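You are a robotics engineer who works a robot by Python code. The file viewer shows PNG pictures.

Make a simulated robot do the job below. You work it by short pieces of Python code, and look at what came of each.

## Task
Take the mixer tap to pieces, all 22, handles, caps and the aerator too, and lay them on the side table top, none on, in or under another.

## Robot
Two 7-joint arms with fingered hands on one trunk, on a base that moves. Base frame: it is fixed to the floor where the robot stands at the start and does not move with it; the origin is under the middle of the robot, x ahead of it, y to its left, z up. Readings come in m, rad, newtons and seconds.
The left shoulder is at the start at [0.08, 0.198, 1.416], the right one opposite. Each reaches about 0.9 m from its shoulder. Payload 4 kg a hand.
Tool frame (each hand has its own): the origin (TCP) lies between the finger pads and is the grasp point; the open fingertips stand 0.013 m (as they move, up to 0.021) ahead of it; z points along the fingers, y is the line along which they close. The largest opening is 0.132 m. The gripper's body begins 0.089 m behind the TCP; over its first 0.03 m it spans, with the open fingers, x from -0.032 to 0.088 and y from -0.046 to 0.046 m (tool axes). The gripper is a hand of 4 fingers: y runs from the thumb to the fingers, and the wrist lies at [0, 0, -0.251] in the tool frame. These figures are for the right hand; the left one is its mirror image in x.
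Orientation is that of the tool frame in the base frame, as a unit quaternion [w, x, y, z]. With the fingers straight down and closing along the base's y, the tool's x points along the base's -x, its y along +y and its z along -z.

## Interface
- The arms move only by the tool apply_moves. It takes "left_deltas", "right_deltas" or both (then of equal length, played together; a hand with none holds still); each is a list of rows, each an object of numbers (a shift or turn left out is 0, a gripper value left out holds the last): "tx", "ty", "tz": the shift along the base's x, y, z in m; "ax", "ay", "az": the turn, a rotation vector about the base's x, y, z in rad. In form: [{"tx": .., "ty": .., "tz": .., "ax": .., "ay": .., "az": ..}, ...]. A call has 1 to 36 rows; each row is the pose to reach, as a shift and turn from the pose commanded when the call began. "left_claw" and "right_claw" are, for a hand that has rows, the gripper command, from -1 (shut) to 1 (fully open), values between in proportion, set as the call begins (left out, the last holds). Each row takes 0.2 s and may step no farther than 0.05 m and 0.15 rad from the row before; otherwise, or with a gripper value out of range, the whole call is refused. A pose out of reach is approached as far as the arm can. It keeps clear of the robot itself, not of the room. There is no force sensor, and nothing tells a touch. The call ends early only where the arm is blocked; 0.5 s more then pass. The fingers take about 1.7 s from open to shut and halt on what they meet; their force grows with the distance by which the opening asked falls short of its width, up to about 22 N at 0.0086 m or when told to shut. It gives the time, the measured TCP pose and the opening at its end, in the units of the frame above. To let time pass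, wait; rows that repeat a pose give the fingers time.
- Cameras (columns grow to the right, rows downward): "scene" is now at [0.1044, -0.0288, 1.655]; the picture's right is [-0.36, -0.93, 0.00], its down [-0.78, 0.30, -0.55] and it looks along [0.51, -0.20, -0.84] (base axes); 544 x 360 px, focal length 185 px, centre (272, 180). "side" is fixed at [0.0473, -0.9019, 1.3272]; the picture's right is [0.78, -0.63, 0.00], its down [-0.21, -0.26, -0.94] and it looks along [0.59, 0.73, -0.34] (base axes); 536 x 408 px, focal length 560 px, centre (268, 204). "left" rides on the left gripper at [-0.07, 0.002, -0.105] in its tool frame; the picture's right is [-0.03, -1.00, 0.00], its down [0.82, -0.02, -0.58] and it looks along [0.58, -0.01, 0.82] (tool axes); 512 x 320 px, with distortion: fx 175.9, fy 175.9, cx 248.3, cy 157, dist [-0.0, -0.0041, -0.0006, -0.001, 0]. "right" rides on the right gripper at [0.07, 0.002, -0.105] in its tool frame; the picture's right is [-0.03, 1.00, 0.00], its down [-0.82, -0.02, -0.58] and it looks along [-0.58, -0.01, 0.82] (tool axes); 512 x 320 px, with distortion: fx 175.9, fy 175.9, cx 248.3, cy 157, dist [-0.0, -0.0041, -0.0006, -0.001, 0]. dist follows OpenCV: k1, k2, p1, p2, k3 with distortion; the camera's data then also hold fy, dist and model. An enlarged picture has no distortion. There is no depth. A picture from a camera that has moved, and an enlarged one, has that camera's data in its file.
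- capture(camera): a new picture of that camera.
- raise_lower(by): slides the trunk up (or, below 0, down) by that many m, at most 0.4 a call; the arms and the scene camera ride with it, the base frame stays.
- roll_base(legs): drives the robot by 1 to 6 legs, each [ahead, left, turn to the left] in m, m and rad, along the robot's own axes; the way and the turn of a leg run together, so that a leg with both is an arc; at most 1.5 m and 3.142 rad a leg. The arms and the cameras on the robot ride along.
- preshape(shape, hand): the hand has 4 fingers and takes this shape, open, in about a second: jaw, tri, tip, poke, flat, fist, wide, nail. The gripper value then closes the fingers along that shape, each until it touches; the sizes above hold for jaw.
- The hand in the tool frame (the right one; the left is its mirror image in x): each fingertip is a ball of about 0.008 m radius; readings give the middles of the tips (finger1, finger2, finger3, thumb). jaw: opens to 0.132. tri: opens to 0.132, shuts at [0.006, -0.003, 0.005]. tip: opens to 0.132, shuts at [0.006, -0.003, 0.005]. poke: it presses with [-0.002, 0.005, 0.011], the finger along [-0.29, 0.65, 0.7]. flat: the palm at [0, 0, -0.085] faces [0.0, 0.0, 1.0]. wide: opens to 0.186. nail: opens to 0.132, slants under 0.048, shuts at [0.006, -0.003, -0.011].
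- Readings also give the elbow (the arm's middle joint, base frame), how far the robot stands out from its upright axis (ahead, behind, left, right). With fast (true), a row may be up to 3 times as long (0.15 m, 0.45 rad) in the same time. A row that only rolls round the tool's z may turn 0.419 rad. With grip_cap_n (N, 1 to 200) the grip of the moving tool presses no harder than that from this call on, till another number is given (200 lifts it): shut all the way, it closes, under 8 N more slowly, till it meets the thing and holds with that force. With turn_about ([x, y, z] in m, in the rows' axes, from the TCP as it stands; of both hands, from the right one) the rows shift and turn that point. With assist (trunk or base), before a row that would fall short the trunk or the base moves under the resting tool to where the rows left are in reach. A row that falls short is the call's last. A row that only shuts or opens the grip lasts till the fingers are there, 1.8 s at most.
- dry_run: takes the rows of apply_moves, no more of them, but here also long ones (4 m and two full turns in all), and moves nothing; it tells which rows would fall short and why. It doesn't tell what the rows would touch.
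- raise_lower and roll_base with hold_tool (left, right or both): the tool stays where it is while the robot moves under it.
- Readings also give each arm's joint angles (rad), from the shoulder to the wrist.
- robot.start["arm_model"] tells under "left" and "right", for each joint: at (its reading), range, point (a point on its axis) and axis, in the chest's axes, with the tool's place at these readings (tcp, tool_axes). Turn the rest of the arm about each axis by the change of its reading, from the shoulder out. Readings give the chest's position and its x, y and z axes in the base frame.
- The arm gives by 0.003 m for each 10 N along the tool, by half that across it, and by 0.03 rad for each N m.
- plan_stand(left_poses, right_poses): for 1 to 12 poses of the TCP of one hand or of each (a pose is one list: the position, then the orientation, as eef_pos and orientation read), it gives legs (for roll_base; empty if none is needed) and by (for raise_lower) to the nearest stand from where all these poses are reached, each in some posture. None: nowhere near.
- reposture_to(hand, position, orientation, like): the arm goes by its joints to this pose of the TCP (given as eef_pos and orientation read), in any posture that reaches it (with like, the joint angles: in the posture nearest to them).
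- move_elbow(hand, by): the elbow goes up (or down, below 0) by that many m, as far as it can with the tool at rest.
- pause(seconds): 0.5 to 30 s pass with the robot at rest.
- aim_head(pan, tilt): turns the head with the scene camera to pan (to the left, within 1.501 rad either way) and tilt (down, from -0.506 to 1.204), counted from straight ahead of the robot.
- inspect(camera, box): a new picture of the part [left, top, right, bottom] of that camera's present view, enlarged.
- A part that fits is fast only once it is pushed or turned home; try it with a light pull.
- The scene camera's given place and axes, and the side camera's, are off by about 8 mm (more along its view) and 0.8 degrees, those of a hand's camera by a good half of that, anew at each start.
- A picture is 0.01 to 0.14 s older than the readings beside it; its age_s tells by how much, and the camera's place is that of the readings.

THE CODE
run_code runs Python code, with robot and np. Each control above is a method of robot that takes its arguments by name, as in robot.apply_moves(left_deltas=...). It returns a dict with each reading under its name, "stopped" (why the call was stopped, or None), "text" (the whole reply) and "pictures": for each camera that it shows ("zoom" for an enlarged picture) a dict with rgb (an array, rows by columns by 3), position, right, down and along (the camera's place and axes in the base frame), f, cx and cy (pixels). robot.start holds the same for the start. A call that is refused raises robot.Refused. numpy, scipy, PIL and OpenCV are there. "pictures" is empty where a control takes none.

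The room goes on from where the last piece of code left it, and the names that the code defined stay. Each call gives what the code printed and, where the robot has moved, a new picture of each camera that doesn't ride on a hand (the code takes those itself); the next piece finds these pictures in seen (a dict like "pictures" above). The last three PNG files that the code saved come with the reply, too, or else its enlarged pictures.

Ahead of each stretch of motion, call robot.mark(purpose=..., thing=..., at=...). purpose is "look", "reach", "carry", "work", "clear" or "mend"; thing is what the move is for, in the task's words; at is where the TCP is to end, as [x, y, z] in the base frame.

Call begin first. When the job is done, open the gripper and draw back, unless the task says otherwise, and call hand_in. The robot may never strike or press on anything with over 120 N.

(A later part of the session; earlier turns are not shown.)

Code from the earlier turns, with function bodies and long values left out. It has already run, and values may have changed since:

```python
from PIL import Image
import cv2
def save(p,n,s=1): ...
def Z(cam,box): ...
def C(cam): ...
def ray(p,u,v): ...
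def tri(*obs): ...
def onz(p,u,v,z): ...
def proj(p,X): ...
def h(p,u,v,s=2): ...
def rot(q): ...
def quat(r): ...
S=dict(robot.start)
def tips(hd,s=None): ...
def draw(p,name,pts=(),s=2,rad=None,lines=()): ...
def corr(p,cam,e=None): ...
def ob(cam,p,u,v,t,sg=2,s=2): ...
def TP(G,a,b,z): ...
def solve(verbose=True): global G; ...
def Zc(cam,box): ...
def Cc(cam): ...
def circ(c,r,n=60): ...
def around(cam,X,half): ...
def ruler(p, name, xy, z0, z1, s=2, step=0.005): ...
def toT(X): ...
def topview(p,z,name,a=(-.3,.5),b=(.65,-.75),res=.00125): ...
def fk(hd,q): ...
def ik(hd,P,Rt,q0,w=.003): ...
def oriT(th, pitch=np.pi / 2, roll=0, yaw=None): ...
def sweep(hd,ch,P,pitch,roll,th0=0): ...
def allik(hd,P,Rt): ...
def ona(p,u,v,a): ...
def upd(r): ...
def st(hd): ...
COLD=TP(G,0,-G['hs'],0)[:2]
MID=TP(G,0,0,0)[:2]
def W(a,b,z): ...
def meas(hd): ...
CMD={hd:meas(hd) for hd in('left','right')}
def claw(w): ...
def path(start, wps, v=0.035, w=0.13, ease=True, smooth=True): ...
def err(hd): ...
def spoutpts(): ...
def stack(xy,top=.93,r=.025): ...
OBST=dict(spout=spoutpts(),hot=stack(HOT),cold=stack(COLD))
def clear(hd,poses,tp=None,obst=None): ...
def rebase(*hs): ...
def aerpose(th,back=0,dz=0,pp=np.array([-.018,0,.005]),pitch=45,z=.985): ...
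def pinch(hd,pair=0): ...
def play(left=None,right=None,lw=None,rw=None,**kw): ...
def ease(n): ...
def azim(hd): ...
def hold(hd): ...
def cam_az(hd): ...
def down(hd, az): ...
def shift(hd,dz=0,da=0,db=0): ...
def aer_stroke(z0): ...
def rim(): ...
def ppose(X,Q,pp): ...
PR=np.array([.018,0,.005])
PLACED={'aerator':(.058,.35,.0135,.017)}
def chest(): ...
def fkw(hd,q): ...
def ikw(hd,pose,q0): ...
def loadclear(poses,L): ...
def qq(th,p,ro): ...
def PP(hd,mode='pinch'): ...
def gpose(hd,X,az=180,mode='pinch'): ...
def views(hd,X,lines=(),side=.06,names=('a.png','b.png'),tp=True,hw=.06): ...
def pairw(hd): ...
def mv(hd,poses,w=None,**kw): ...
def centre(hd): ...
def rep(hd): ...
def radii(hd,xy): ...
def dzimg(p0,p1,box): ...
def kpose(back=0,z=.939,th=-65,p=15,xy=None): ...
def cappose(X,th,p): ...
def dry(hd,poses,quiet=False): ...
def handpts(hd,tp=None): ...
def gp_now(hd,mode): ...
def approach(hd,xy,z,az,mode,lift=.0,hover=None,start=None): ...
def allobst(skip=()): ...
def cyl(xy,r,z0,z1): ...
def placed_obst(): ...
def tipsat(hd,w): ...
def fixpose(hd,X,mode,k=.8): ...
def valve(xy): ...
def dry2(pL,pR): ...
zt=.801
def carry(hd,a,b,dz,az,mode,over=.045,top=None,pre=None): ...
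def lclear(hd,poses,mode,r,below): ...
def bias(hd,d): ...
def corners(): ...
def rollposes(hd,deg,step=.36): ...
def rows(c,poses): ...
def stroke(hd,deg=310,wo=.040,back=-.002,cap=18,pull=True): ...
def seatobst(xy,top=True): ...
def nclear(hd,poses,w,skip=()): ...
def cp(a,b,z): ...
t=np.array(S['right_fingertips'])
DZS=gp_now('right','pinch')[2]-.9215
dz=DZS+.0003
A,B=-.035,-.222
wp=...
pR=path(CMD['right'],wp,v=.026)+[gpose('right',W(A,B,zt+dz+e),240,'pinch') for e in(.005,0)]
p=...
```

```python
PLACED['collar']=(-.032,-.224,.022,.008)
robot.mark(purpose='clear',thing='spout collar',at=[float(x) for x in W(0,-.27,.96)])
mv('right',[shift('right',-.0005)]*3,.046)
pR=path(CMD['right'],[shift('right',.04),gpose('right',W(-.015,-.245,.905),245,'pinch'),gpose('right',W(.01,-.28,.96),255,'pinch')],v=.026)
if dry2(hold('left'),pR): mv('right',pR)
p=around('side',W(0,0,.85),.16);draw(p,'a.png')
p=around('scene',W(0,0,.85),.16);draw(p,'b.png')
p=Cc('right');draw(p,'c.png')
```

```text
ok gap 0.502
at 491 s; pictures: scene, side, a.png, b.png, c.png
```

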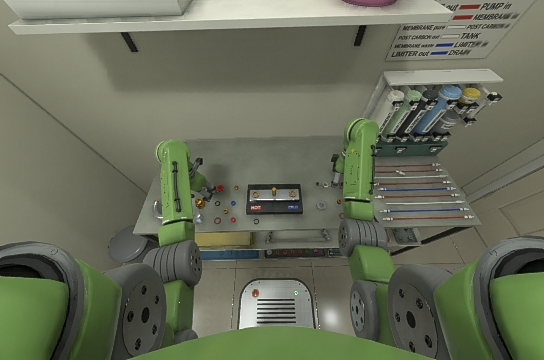

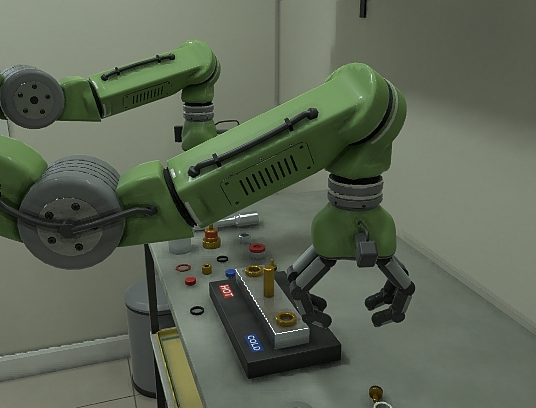

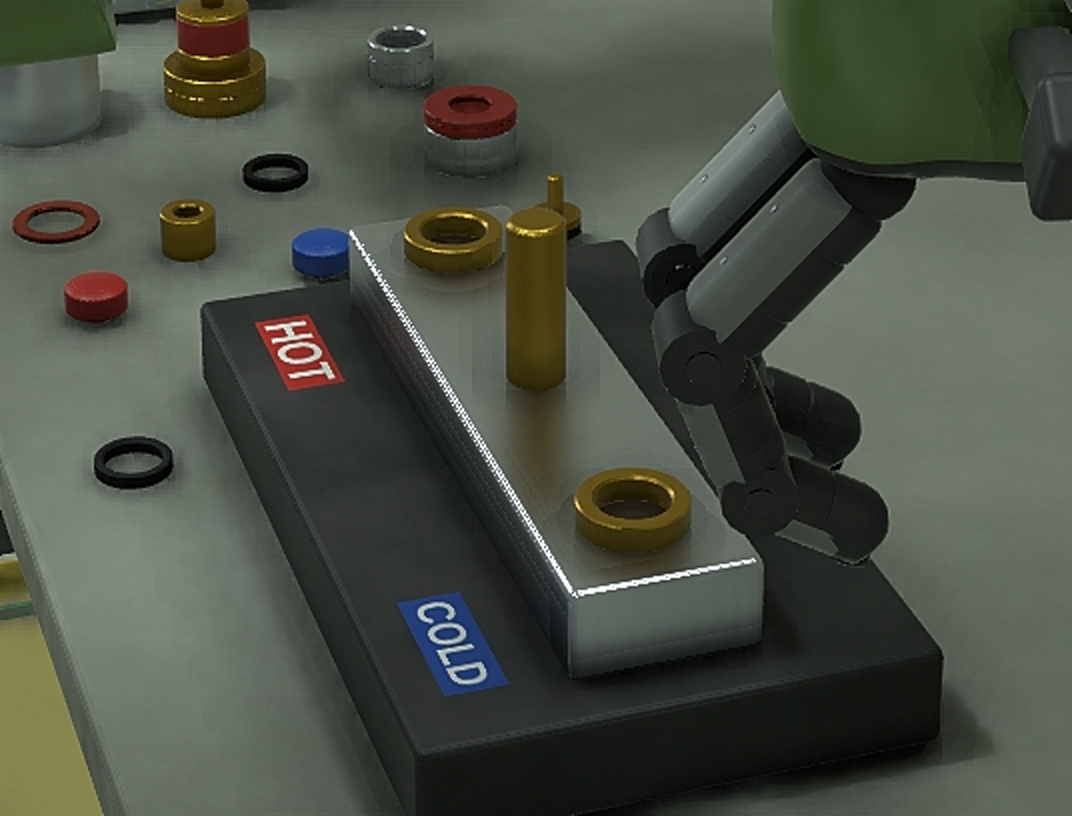

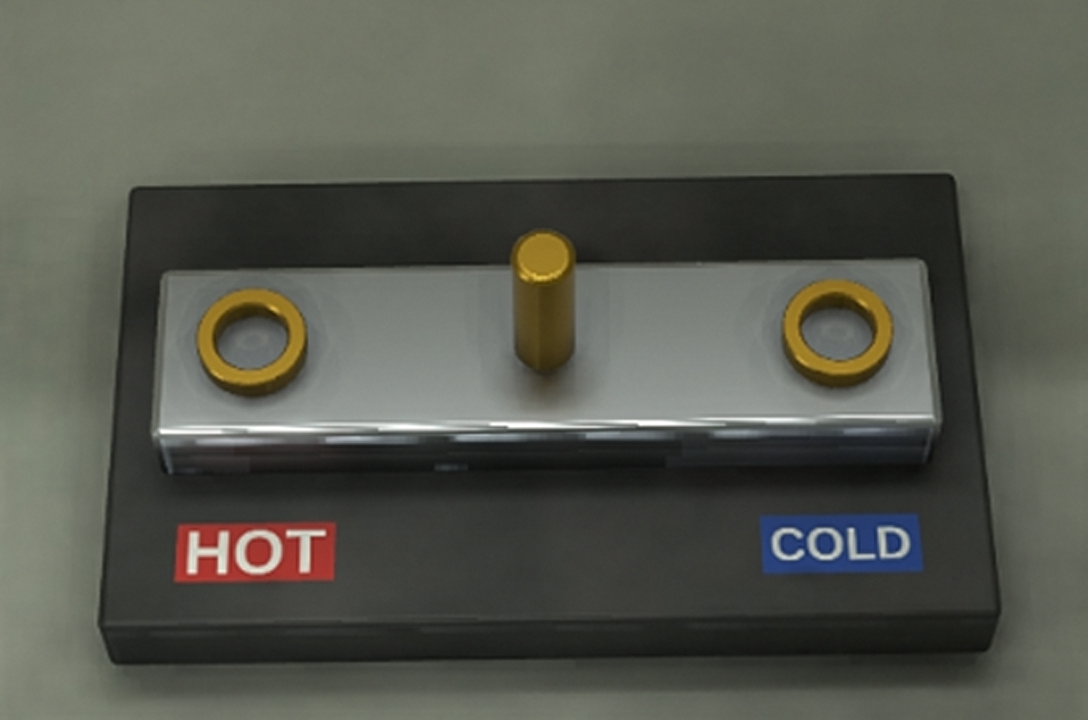

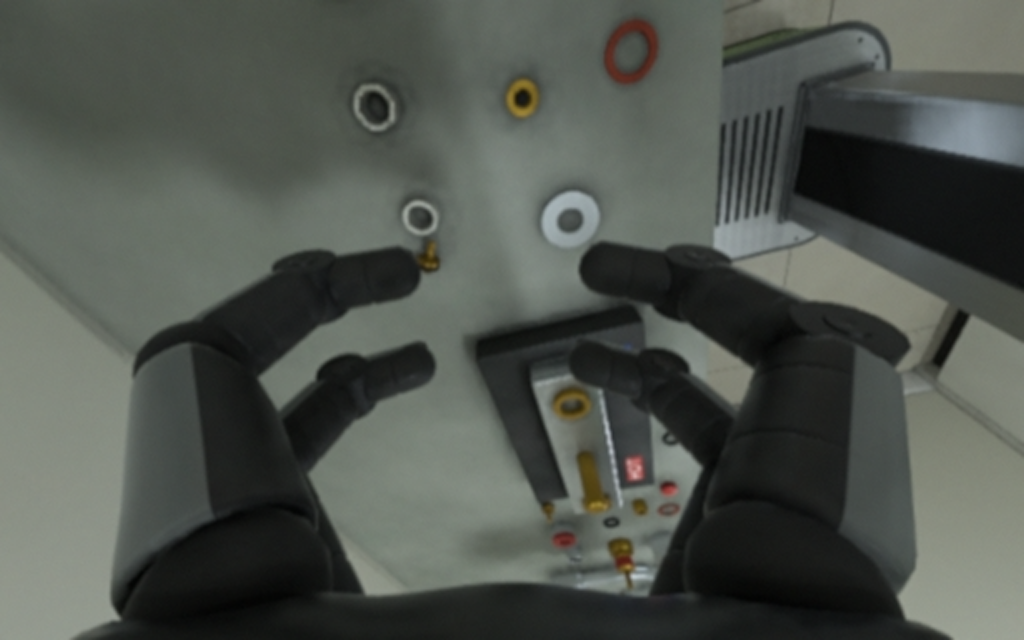

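```python
def tile(items,name,cols=3,w=512,h=340):
    ims=[]
    for lab,cam,X,half in items:
        try:
            p=around(cam,X,half);im=cv2.resize(p['rgb'],(w,h),interpolation=cv2.INTER_CUBIC).copy()
        except Exception as e:
            im=np.zeros((h,w,3),np.uint8);print(lab,cam,str(e)[:80])
        cv2.putText(im,lab+' '+cam,(5,20),0,.6,(255,255,0),1,cv2.LINE_AA);ims.append(im)
    while len(ims)%cols: ims.append(np.zeros((h,w,3),np.uint8))
    Image.fromarray(np.vstack([np.hstack(ims[i:i+cols]) for i in range(0,len(ims),cols)])).save(name)
def PX(n): a,b,r,h=PLACED[n];return W(a,b,zt+h/2)
tile([(n,'right',PX(n),.035) for n in['bush1','bush2','collar','cold seat','cold washer','cold jumper']],'a.png')
tile([(n,'left',PX(n),.035) for n in['aerator','hot handle','hot sleeve','hot headgear','ring1','hot seat']],'b.png')
p=Cc('left');draw(p,'c.png')
```

```text
at 491 s; pictures: a.png, b.png, c.png
```

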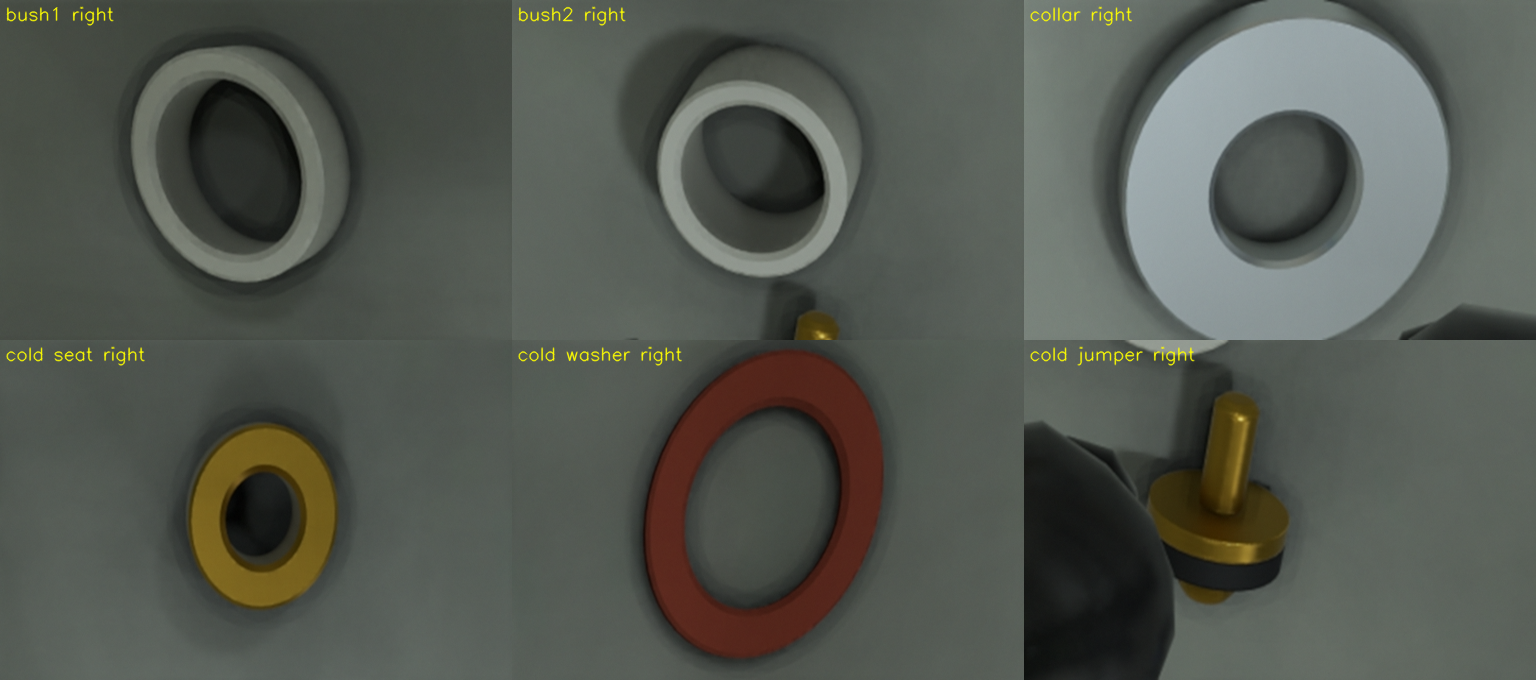

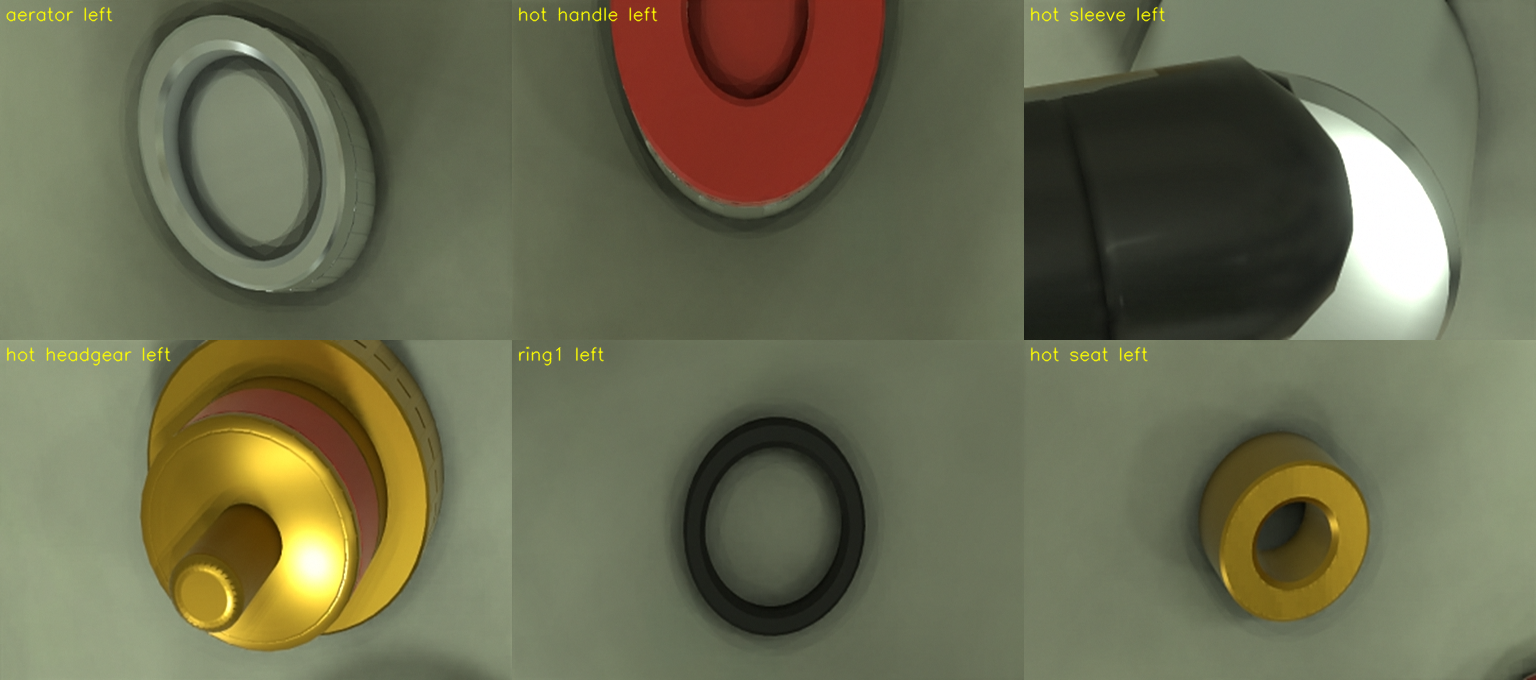

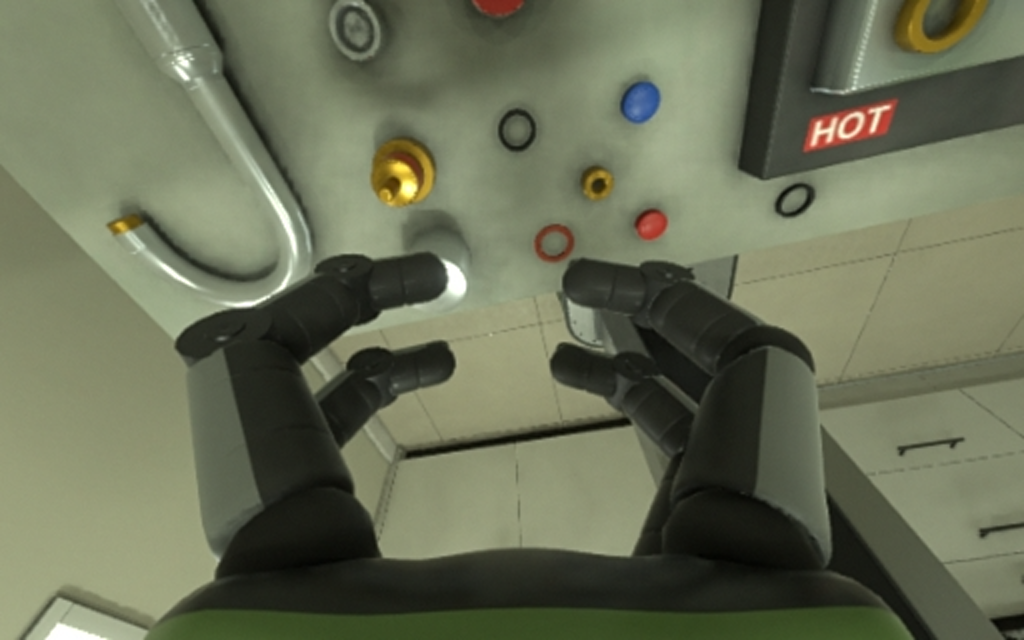

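```python
ref={'end':around('side',W(0,-.115,.83),.06),'all':around('side',W(0,0,.84),.16)}
draw(ref['end'],'c.png')
robot.mark(purpose='reach',thing='tap body',at=[float(x) for x in gpose('right',W(.001,0,.847),270,'jaw')[0]])
r=upd(robot.preshape(shape='jaw',hand='right'))
pR=path(CMD['right'],[gpose('right',W(.004,-.10,.95),265,'jaw'),gpose('right',W(.001,0,.925),270,'jaw')],v=.038)
pR+=path(pR[-1],[gpose('right',W(.001,0,.847),270,'jaw')],v=.02)
print(clear('right',pR,tipsat('right',.074),allobst()))
if dry2(hold('left'),pR):
    mv('right',pR,.074,grip_cap_n=200);rep('right')
    views('right',W(0,0,.86),[],side=.08,hw=.07,tp=False)
```

```text
[132 116  99  85  78  63  42  32  34  31  31  17   9   7]
ok gap 0.299
right pinch [ 0.0003 -0.0176  0.848 ] centre [0.0006 0.0004 0.8481] pairs [0.0746 0.0741] err [-0.4  0.1  1.4] t 495.4
at 495 s; pictures: scene, side, c.png, a.png, b.png
```

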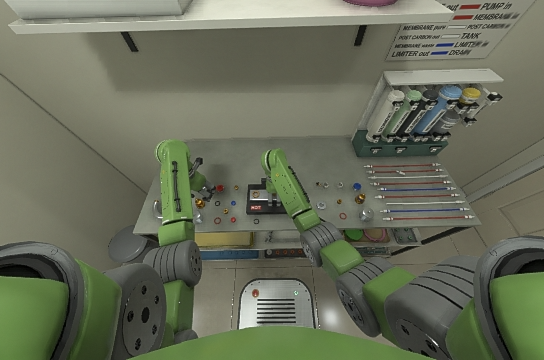

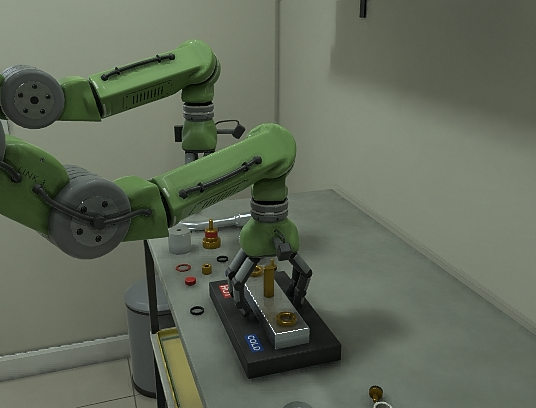

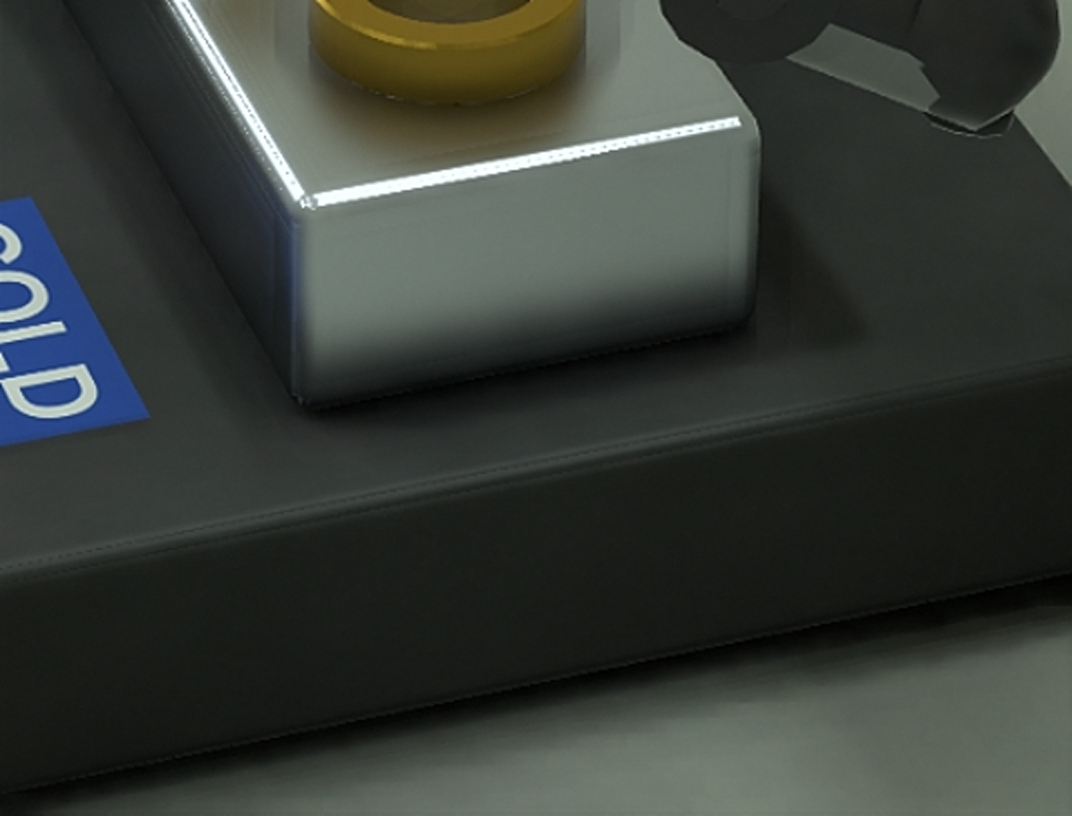

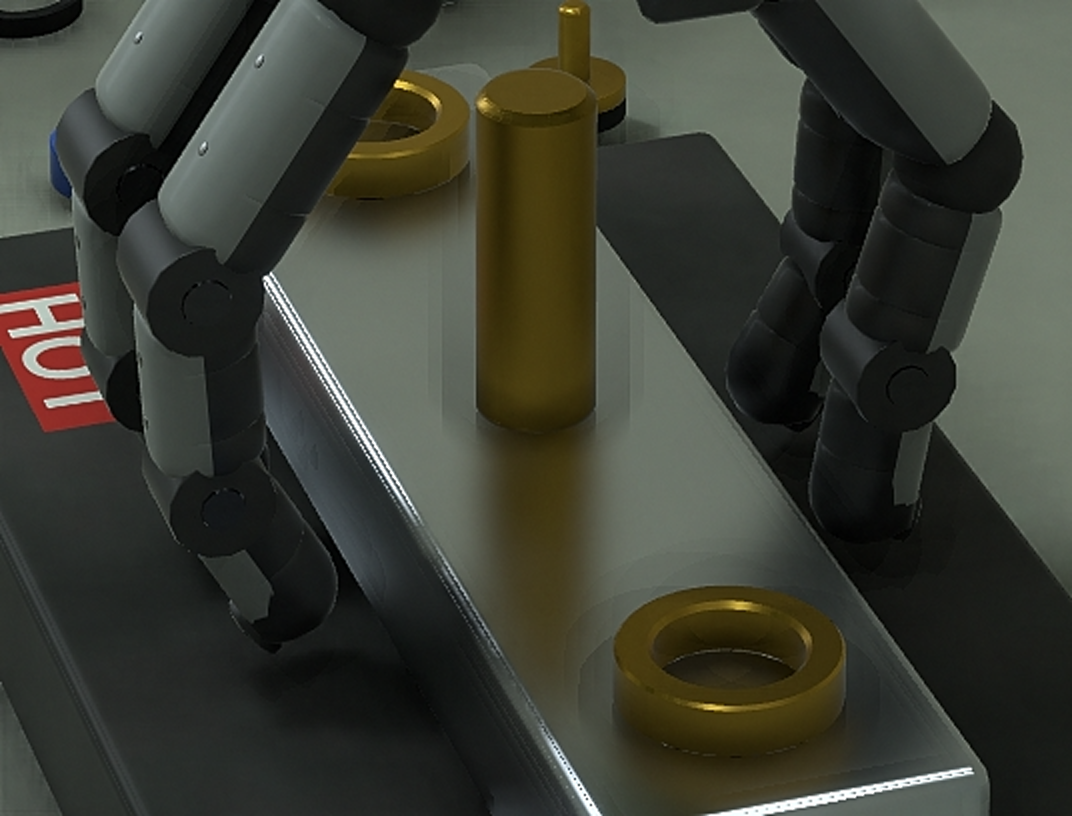

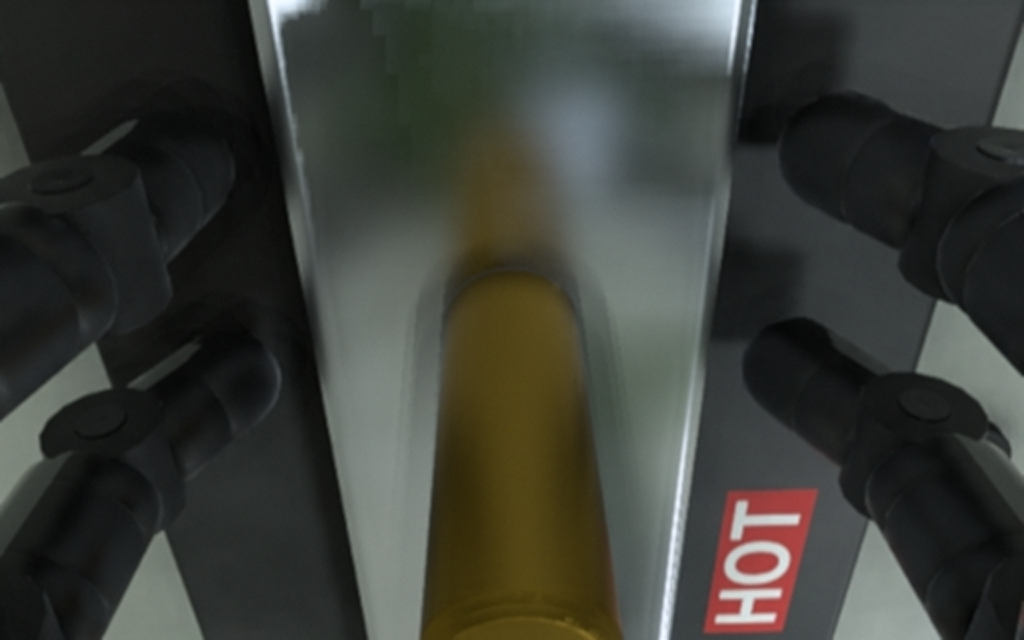

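```python
mv('right',hold('right')*6,0,grip_cap_n=200);rep('right');z0=S['right_eef_pos'][2]
robot.mark(purpose='work',thing='tap body (light pull)',at=[float(x) for x in shift('right',.006)[0]])
mv('right',[shift('right',z) for z in(.002,.004,.006,.006)]);rep('right');print('rise',S['right_eef_pos'][2]-z0)
p=around('side',W(0,-.115,.83),.06);draw(p,'a.png')
d=np.abs(p['rgb'].astype(int)-ref['end']['rgb'].astype(int)).sum(2);Image.fromarray(np.clip(d*2,0,255).astype(np.uint8)).resize((1072,816)).save('b.png')
p=around('side',W(0,0,.86),.08);draw(p,'c.png')
```

```text
right pinch [ 0.0003 -0.0179  0.8479] centre [0.0002 0.0003 0.8479] pairs [0.0494 0.0491] err [-0.1  0.2  0.9] t 497.8
right pinch [ 0.0002 -0.0181  0.8483] centre [0.0002 0.0002 0.8483] pairs [0.0494 0.0491] err [-0.2  0.  -4.7] t 498.7
rise 0.00039999999999995595
at 499 s; pictures: scene, side, a.png, b.png, c.png
```

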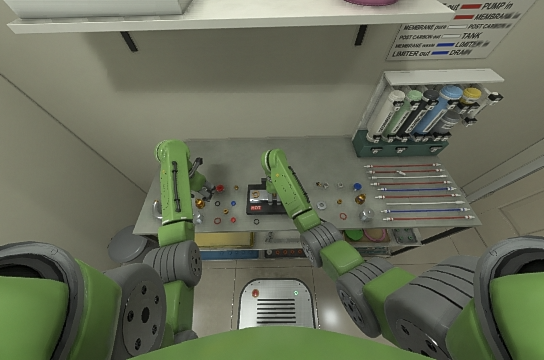

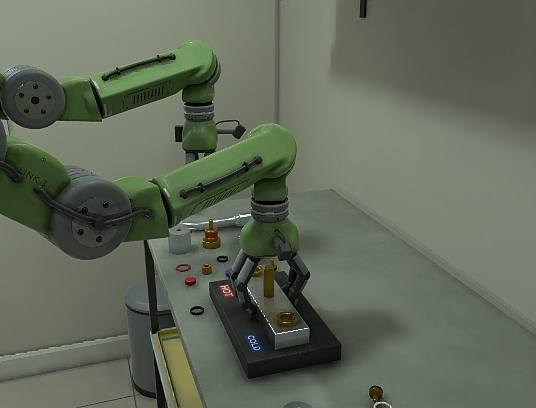

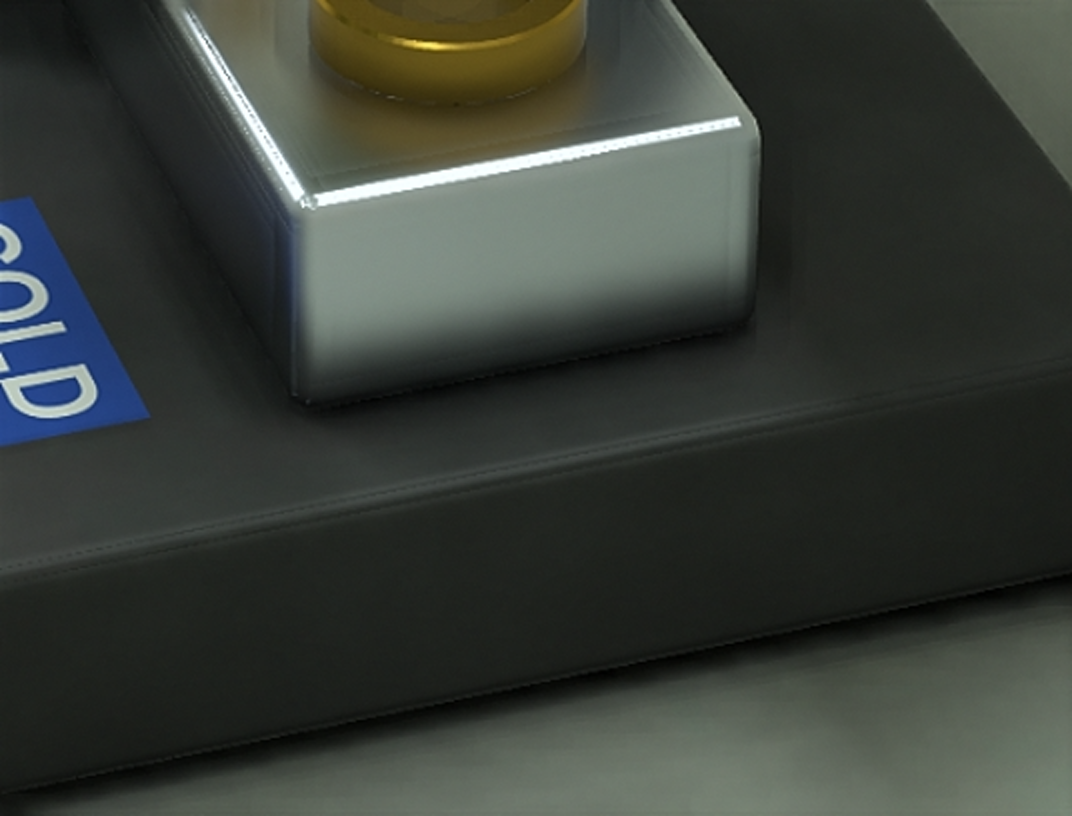

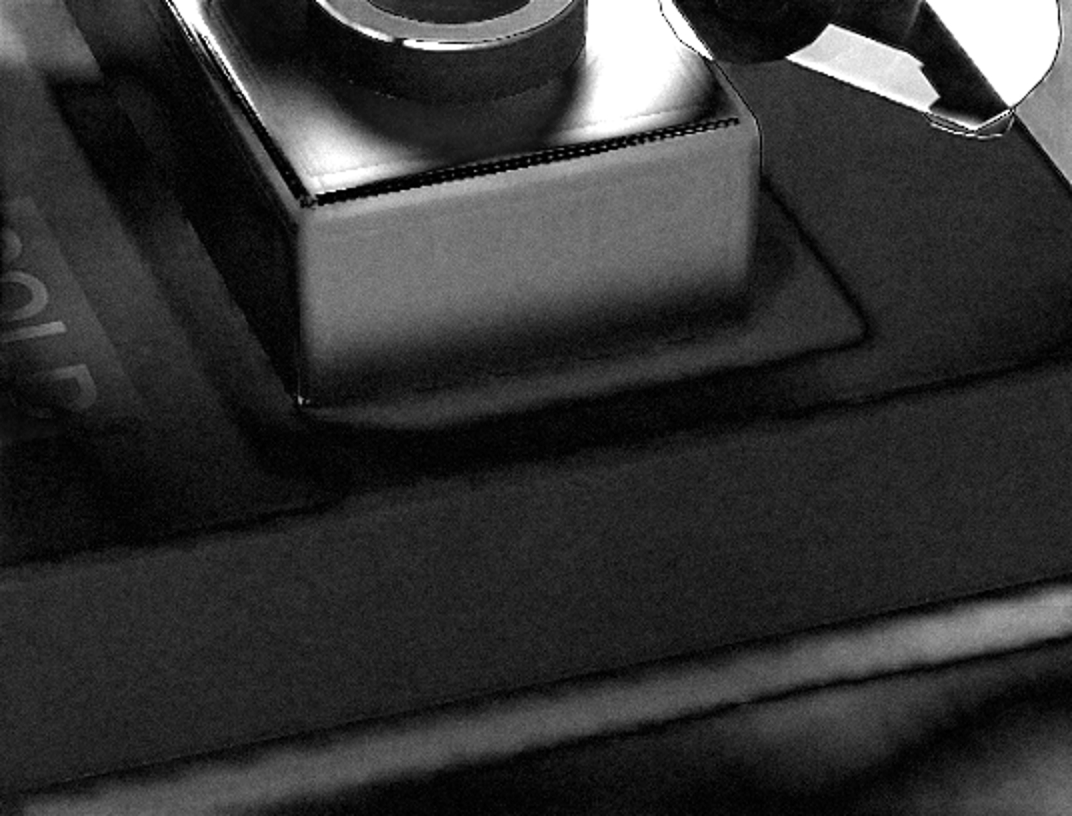

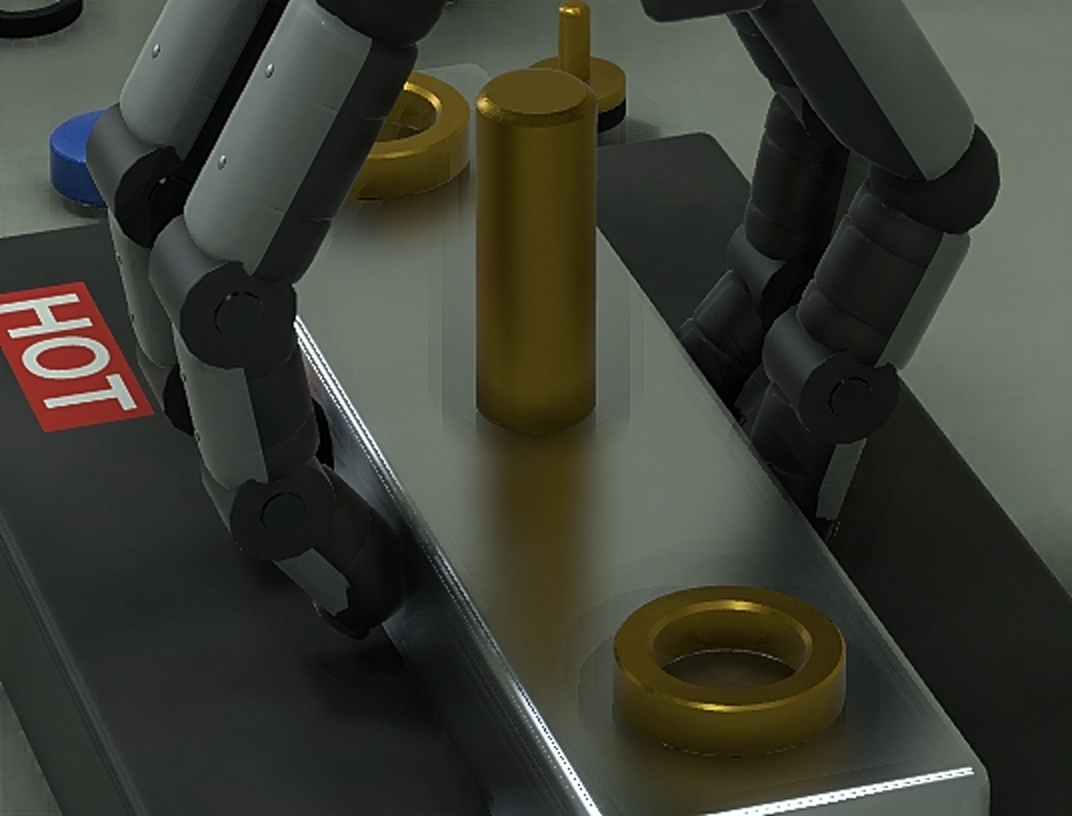

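```python
mv('right',[shift('right',z) for z in(.002,.004,.0055,.0055)]);rep('right');print('rise',S['right_eef_pos'][2]-z0)
p=around('side',W(0,-.115,.83),.06);draw(p,'a.png')
p=around('side',W(0,0,.86),.08);draw(p,'c.png')
```

```text
right pinch [ 0.0001 -0.0179  0.8489] centre [-0.      0.0002  0.8488] pairs [0.0499 0.0491] err [-0.5 -0.1 -9.6] t 499.6
rise 0.0010000000000000009
at 500 s; pictures: scene, side, a.png, c.png
```

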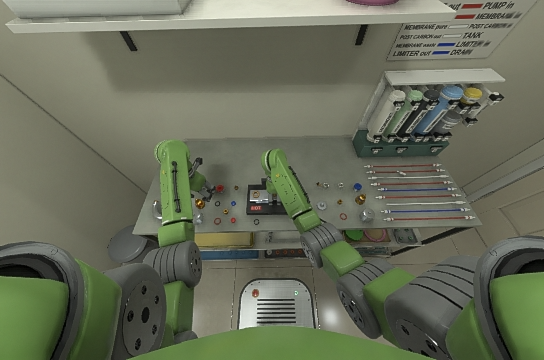

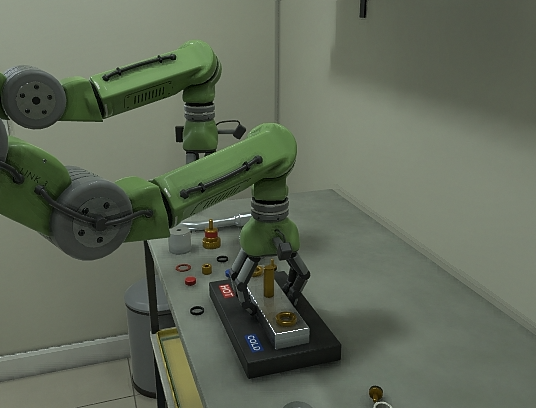

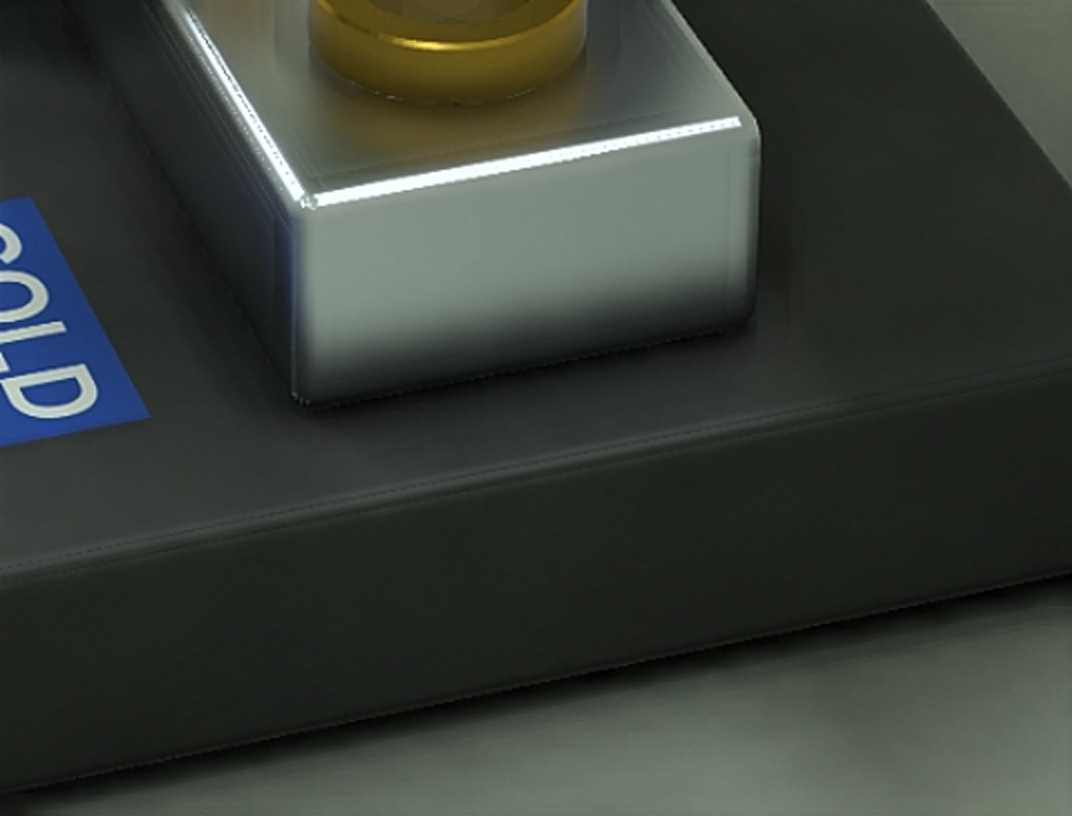

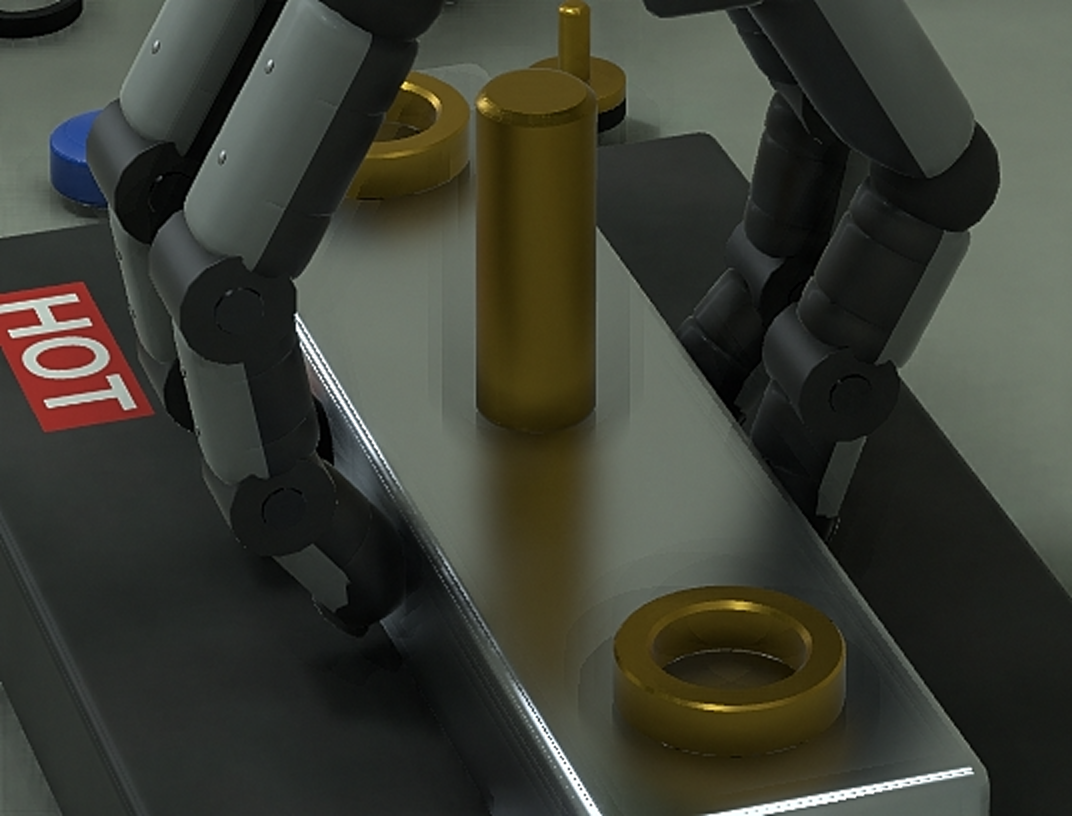

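```python
robot.mark(purpose='clear',thing='tap body',at=[float(x) for x in W(-.05,-.26,1.02)])
mv('right',[shift('right',z) for z in(-.005,-.0105)])
mv('right',hold('right')*2,.08)
pR=path(CMD['right'],[shift('right',.075),gpose('right',W(-.01,-.08,.97),265,'jaw'),gpose('right',W(-.05,-.26,1.02),255,'jaw')],v=.036)
print(clear('right',pR,tipsat('right',.08),allobst()))
if dry2(hold('left'),pR): mv('right',pR)
ps=around('side',W(0,.5,.815),.15);draw(ps,'a.png')
pl=Cc('left')
tile([('tip','side',W(-.005,.575,.813),.035),('socket','side',W(.09,.45,.817),.06),('tip','left',W(-.005,.575,.813),.04),('socket','left',W(.06,.45,.817),.05)],'b.png',cols=2,w=700,h=500)
p=around('scene',W(0,.38,.81),.27);draw(p,'c.png')
```

```text
[ 16  33  39  49  68  94 113 130 151 174 183 177]
ok gap 0.299
at 505 s; pictures: scene, side, a.png, b.png, c.png
```

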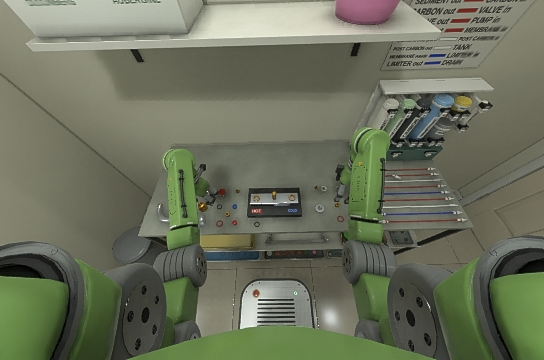

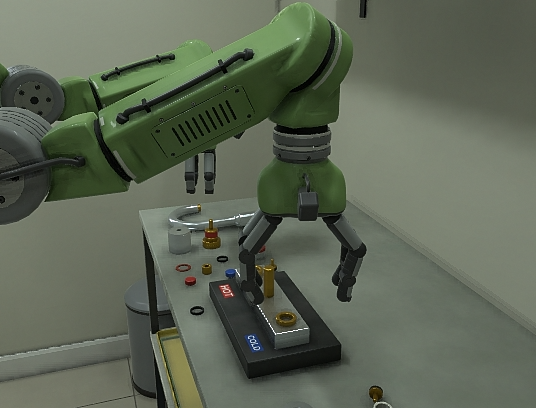

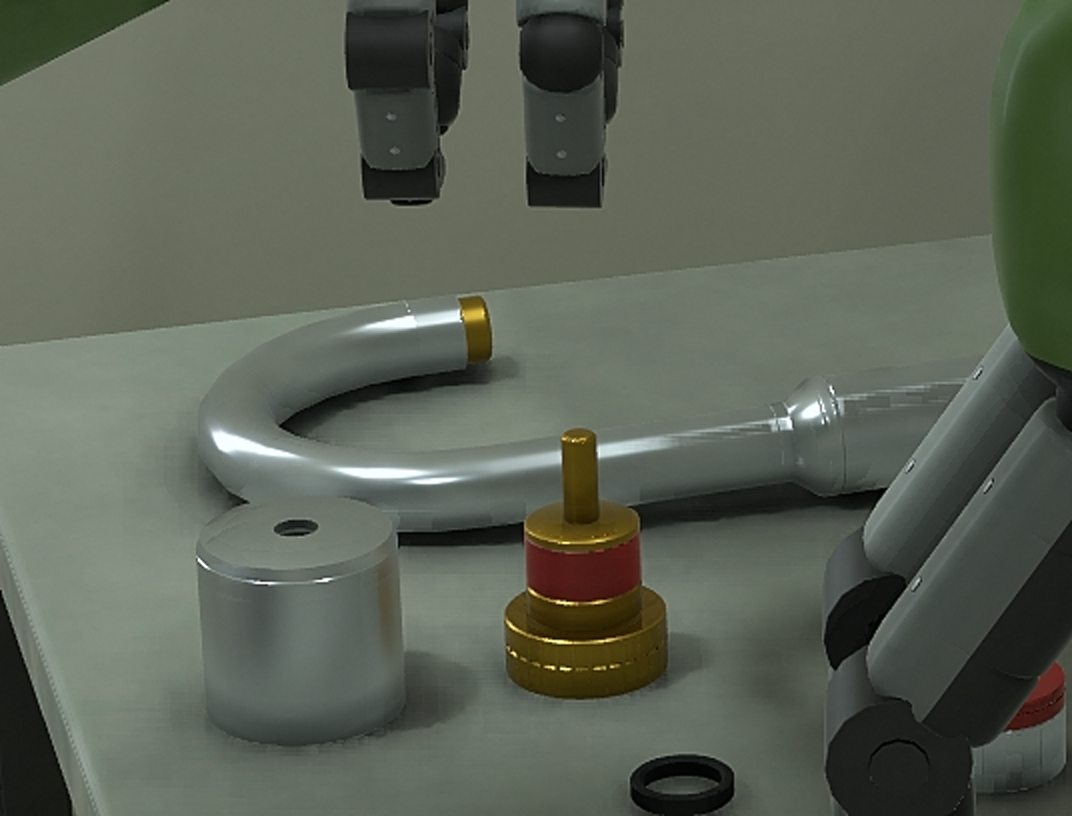

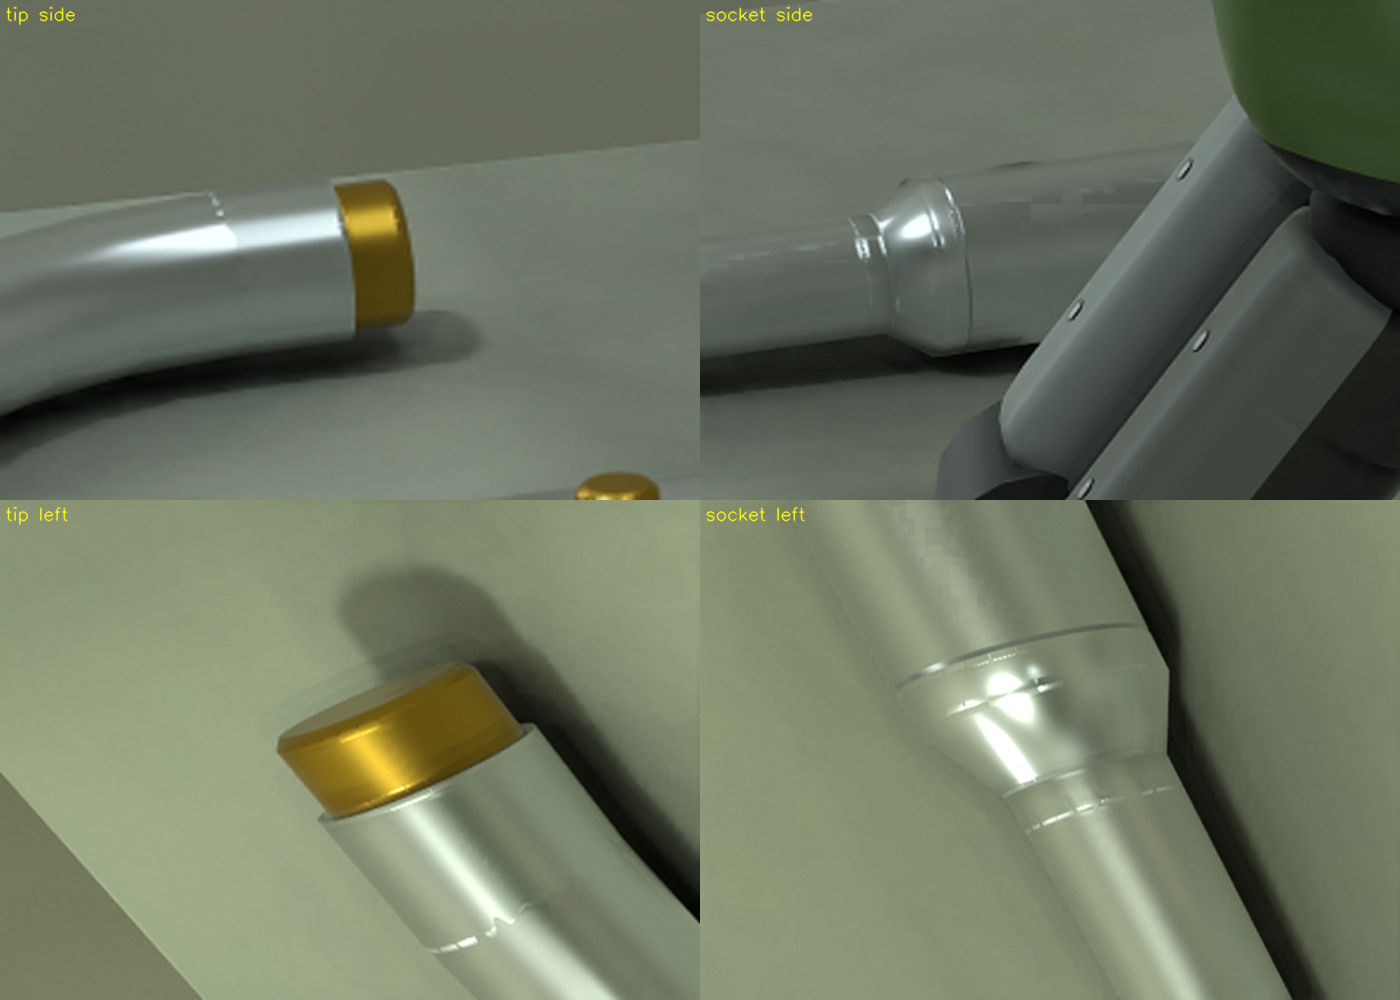

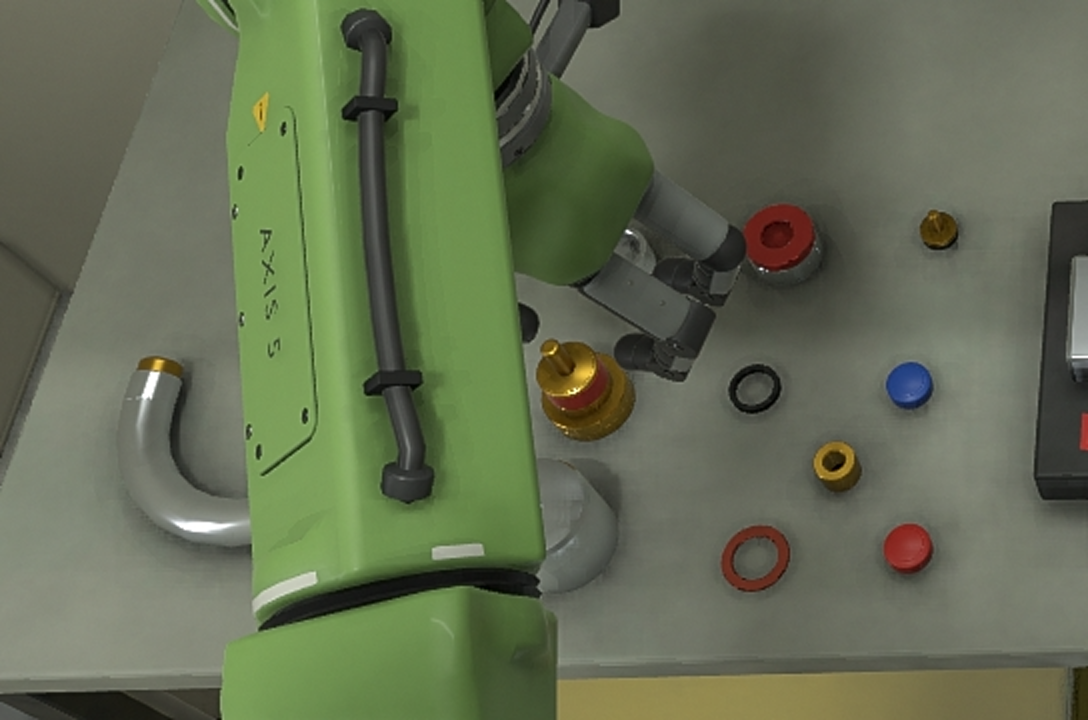

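```python
p=Zc('scene',[130,125,400,245]);draw(p,'a.png')
p=Zc('scene',[150,215,390,335]);draw(p,'b.png')
tile([(n,'right',PX(n),.04) for n in['cold handle','cold sleeve','cold headgear']]+[('post foot','side',W(0,0,.865),.02),('post','scene',W(0,0,.885),.04),('boss','side',np.r_[COLD,.865],.025)],'c.png')
```

```text
cold sleeve right -34.2 is not a number from 0 to 320
cold headgear right -6.4 is not a number from 0 to 320
at 505 s; pictures: a.png, b.png, c.png
```

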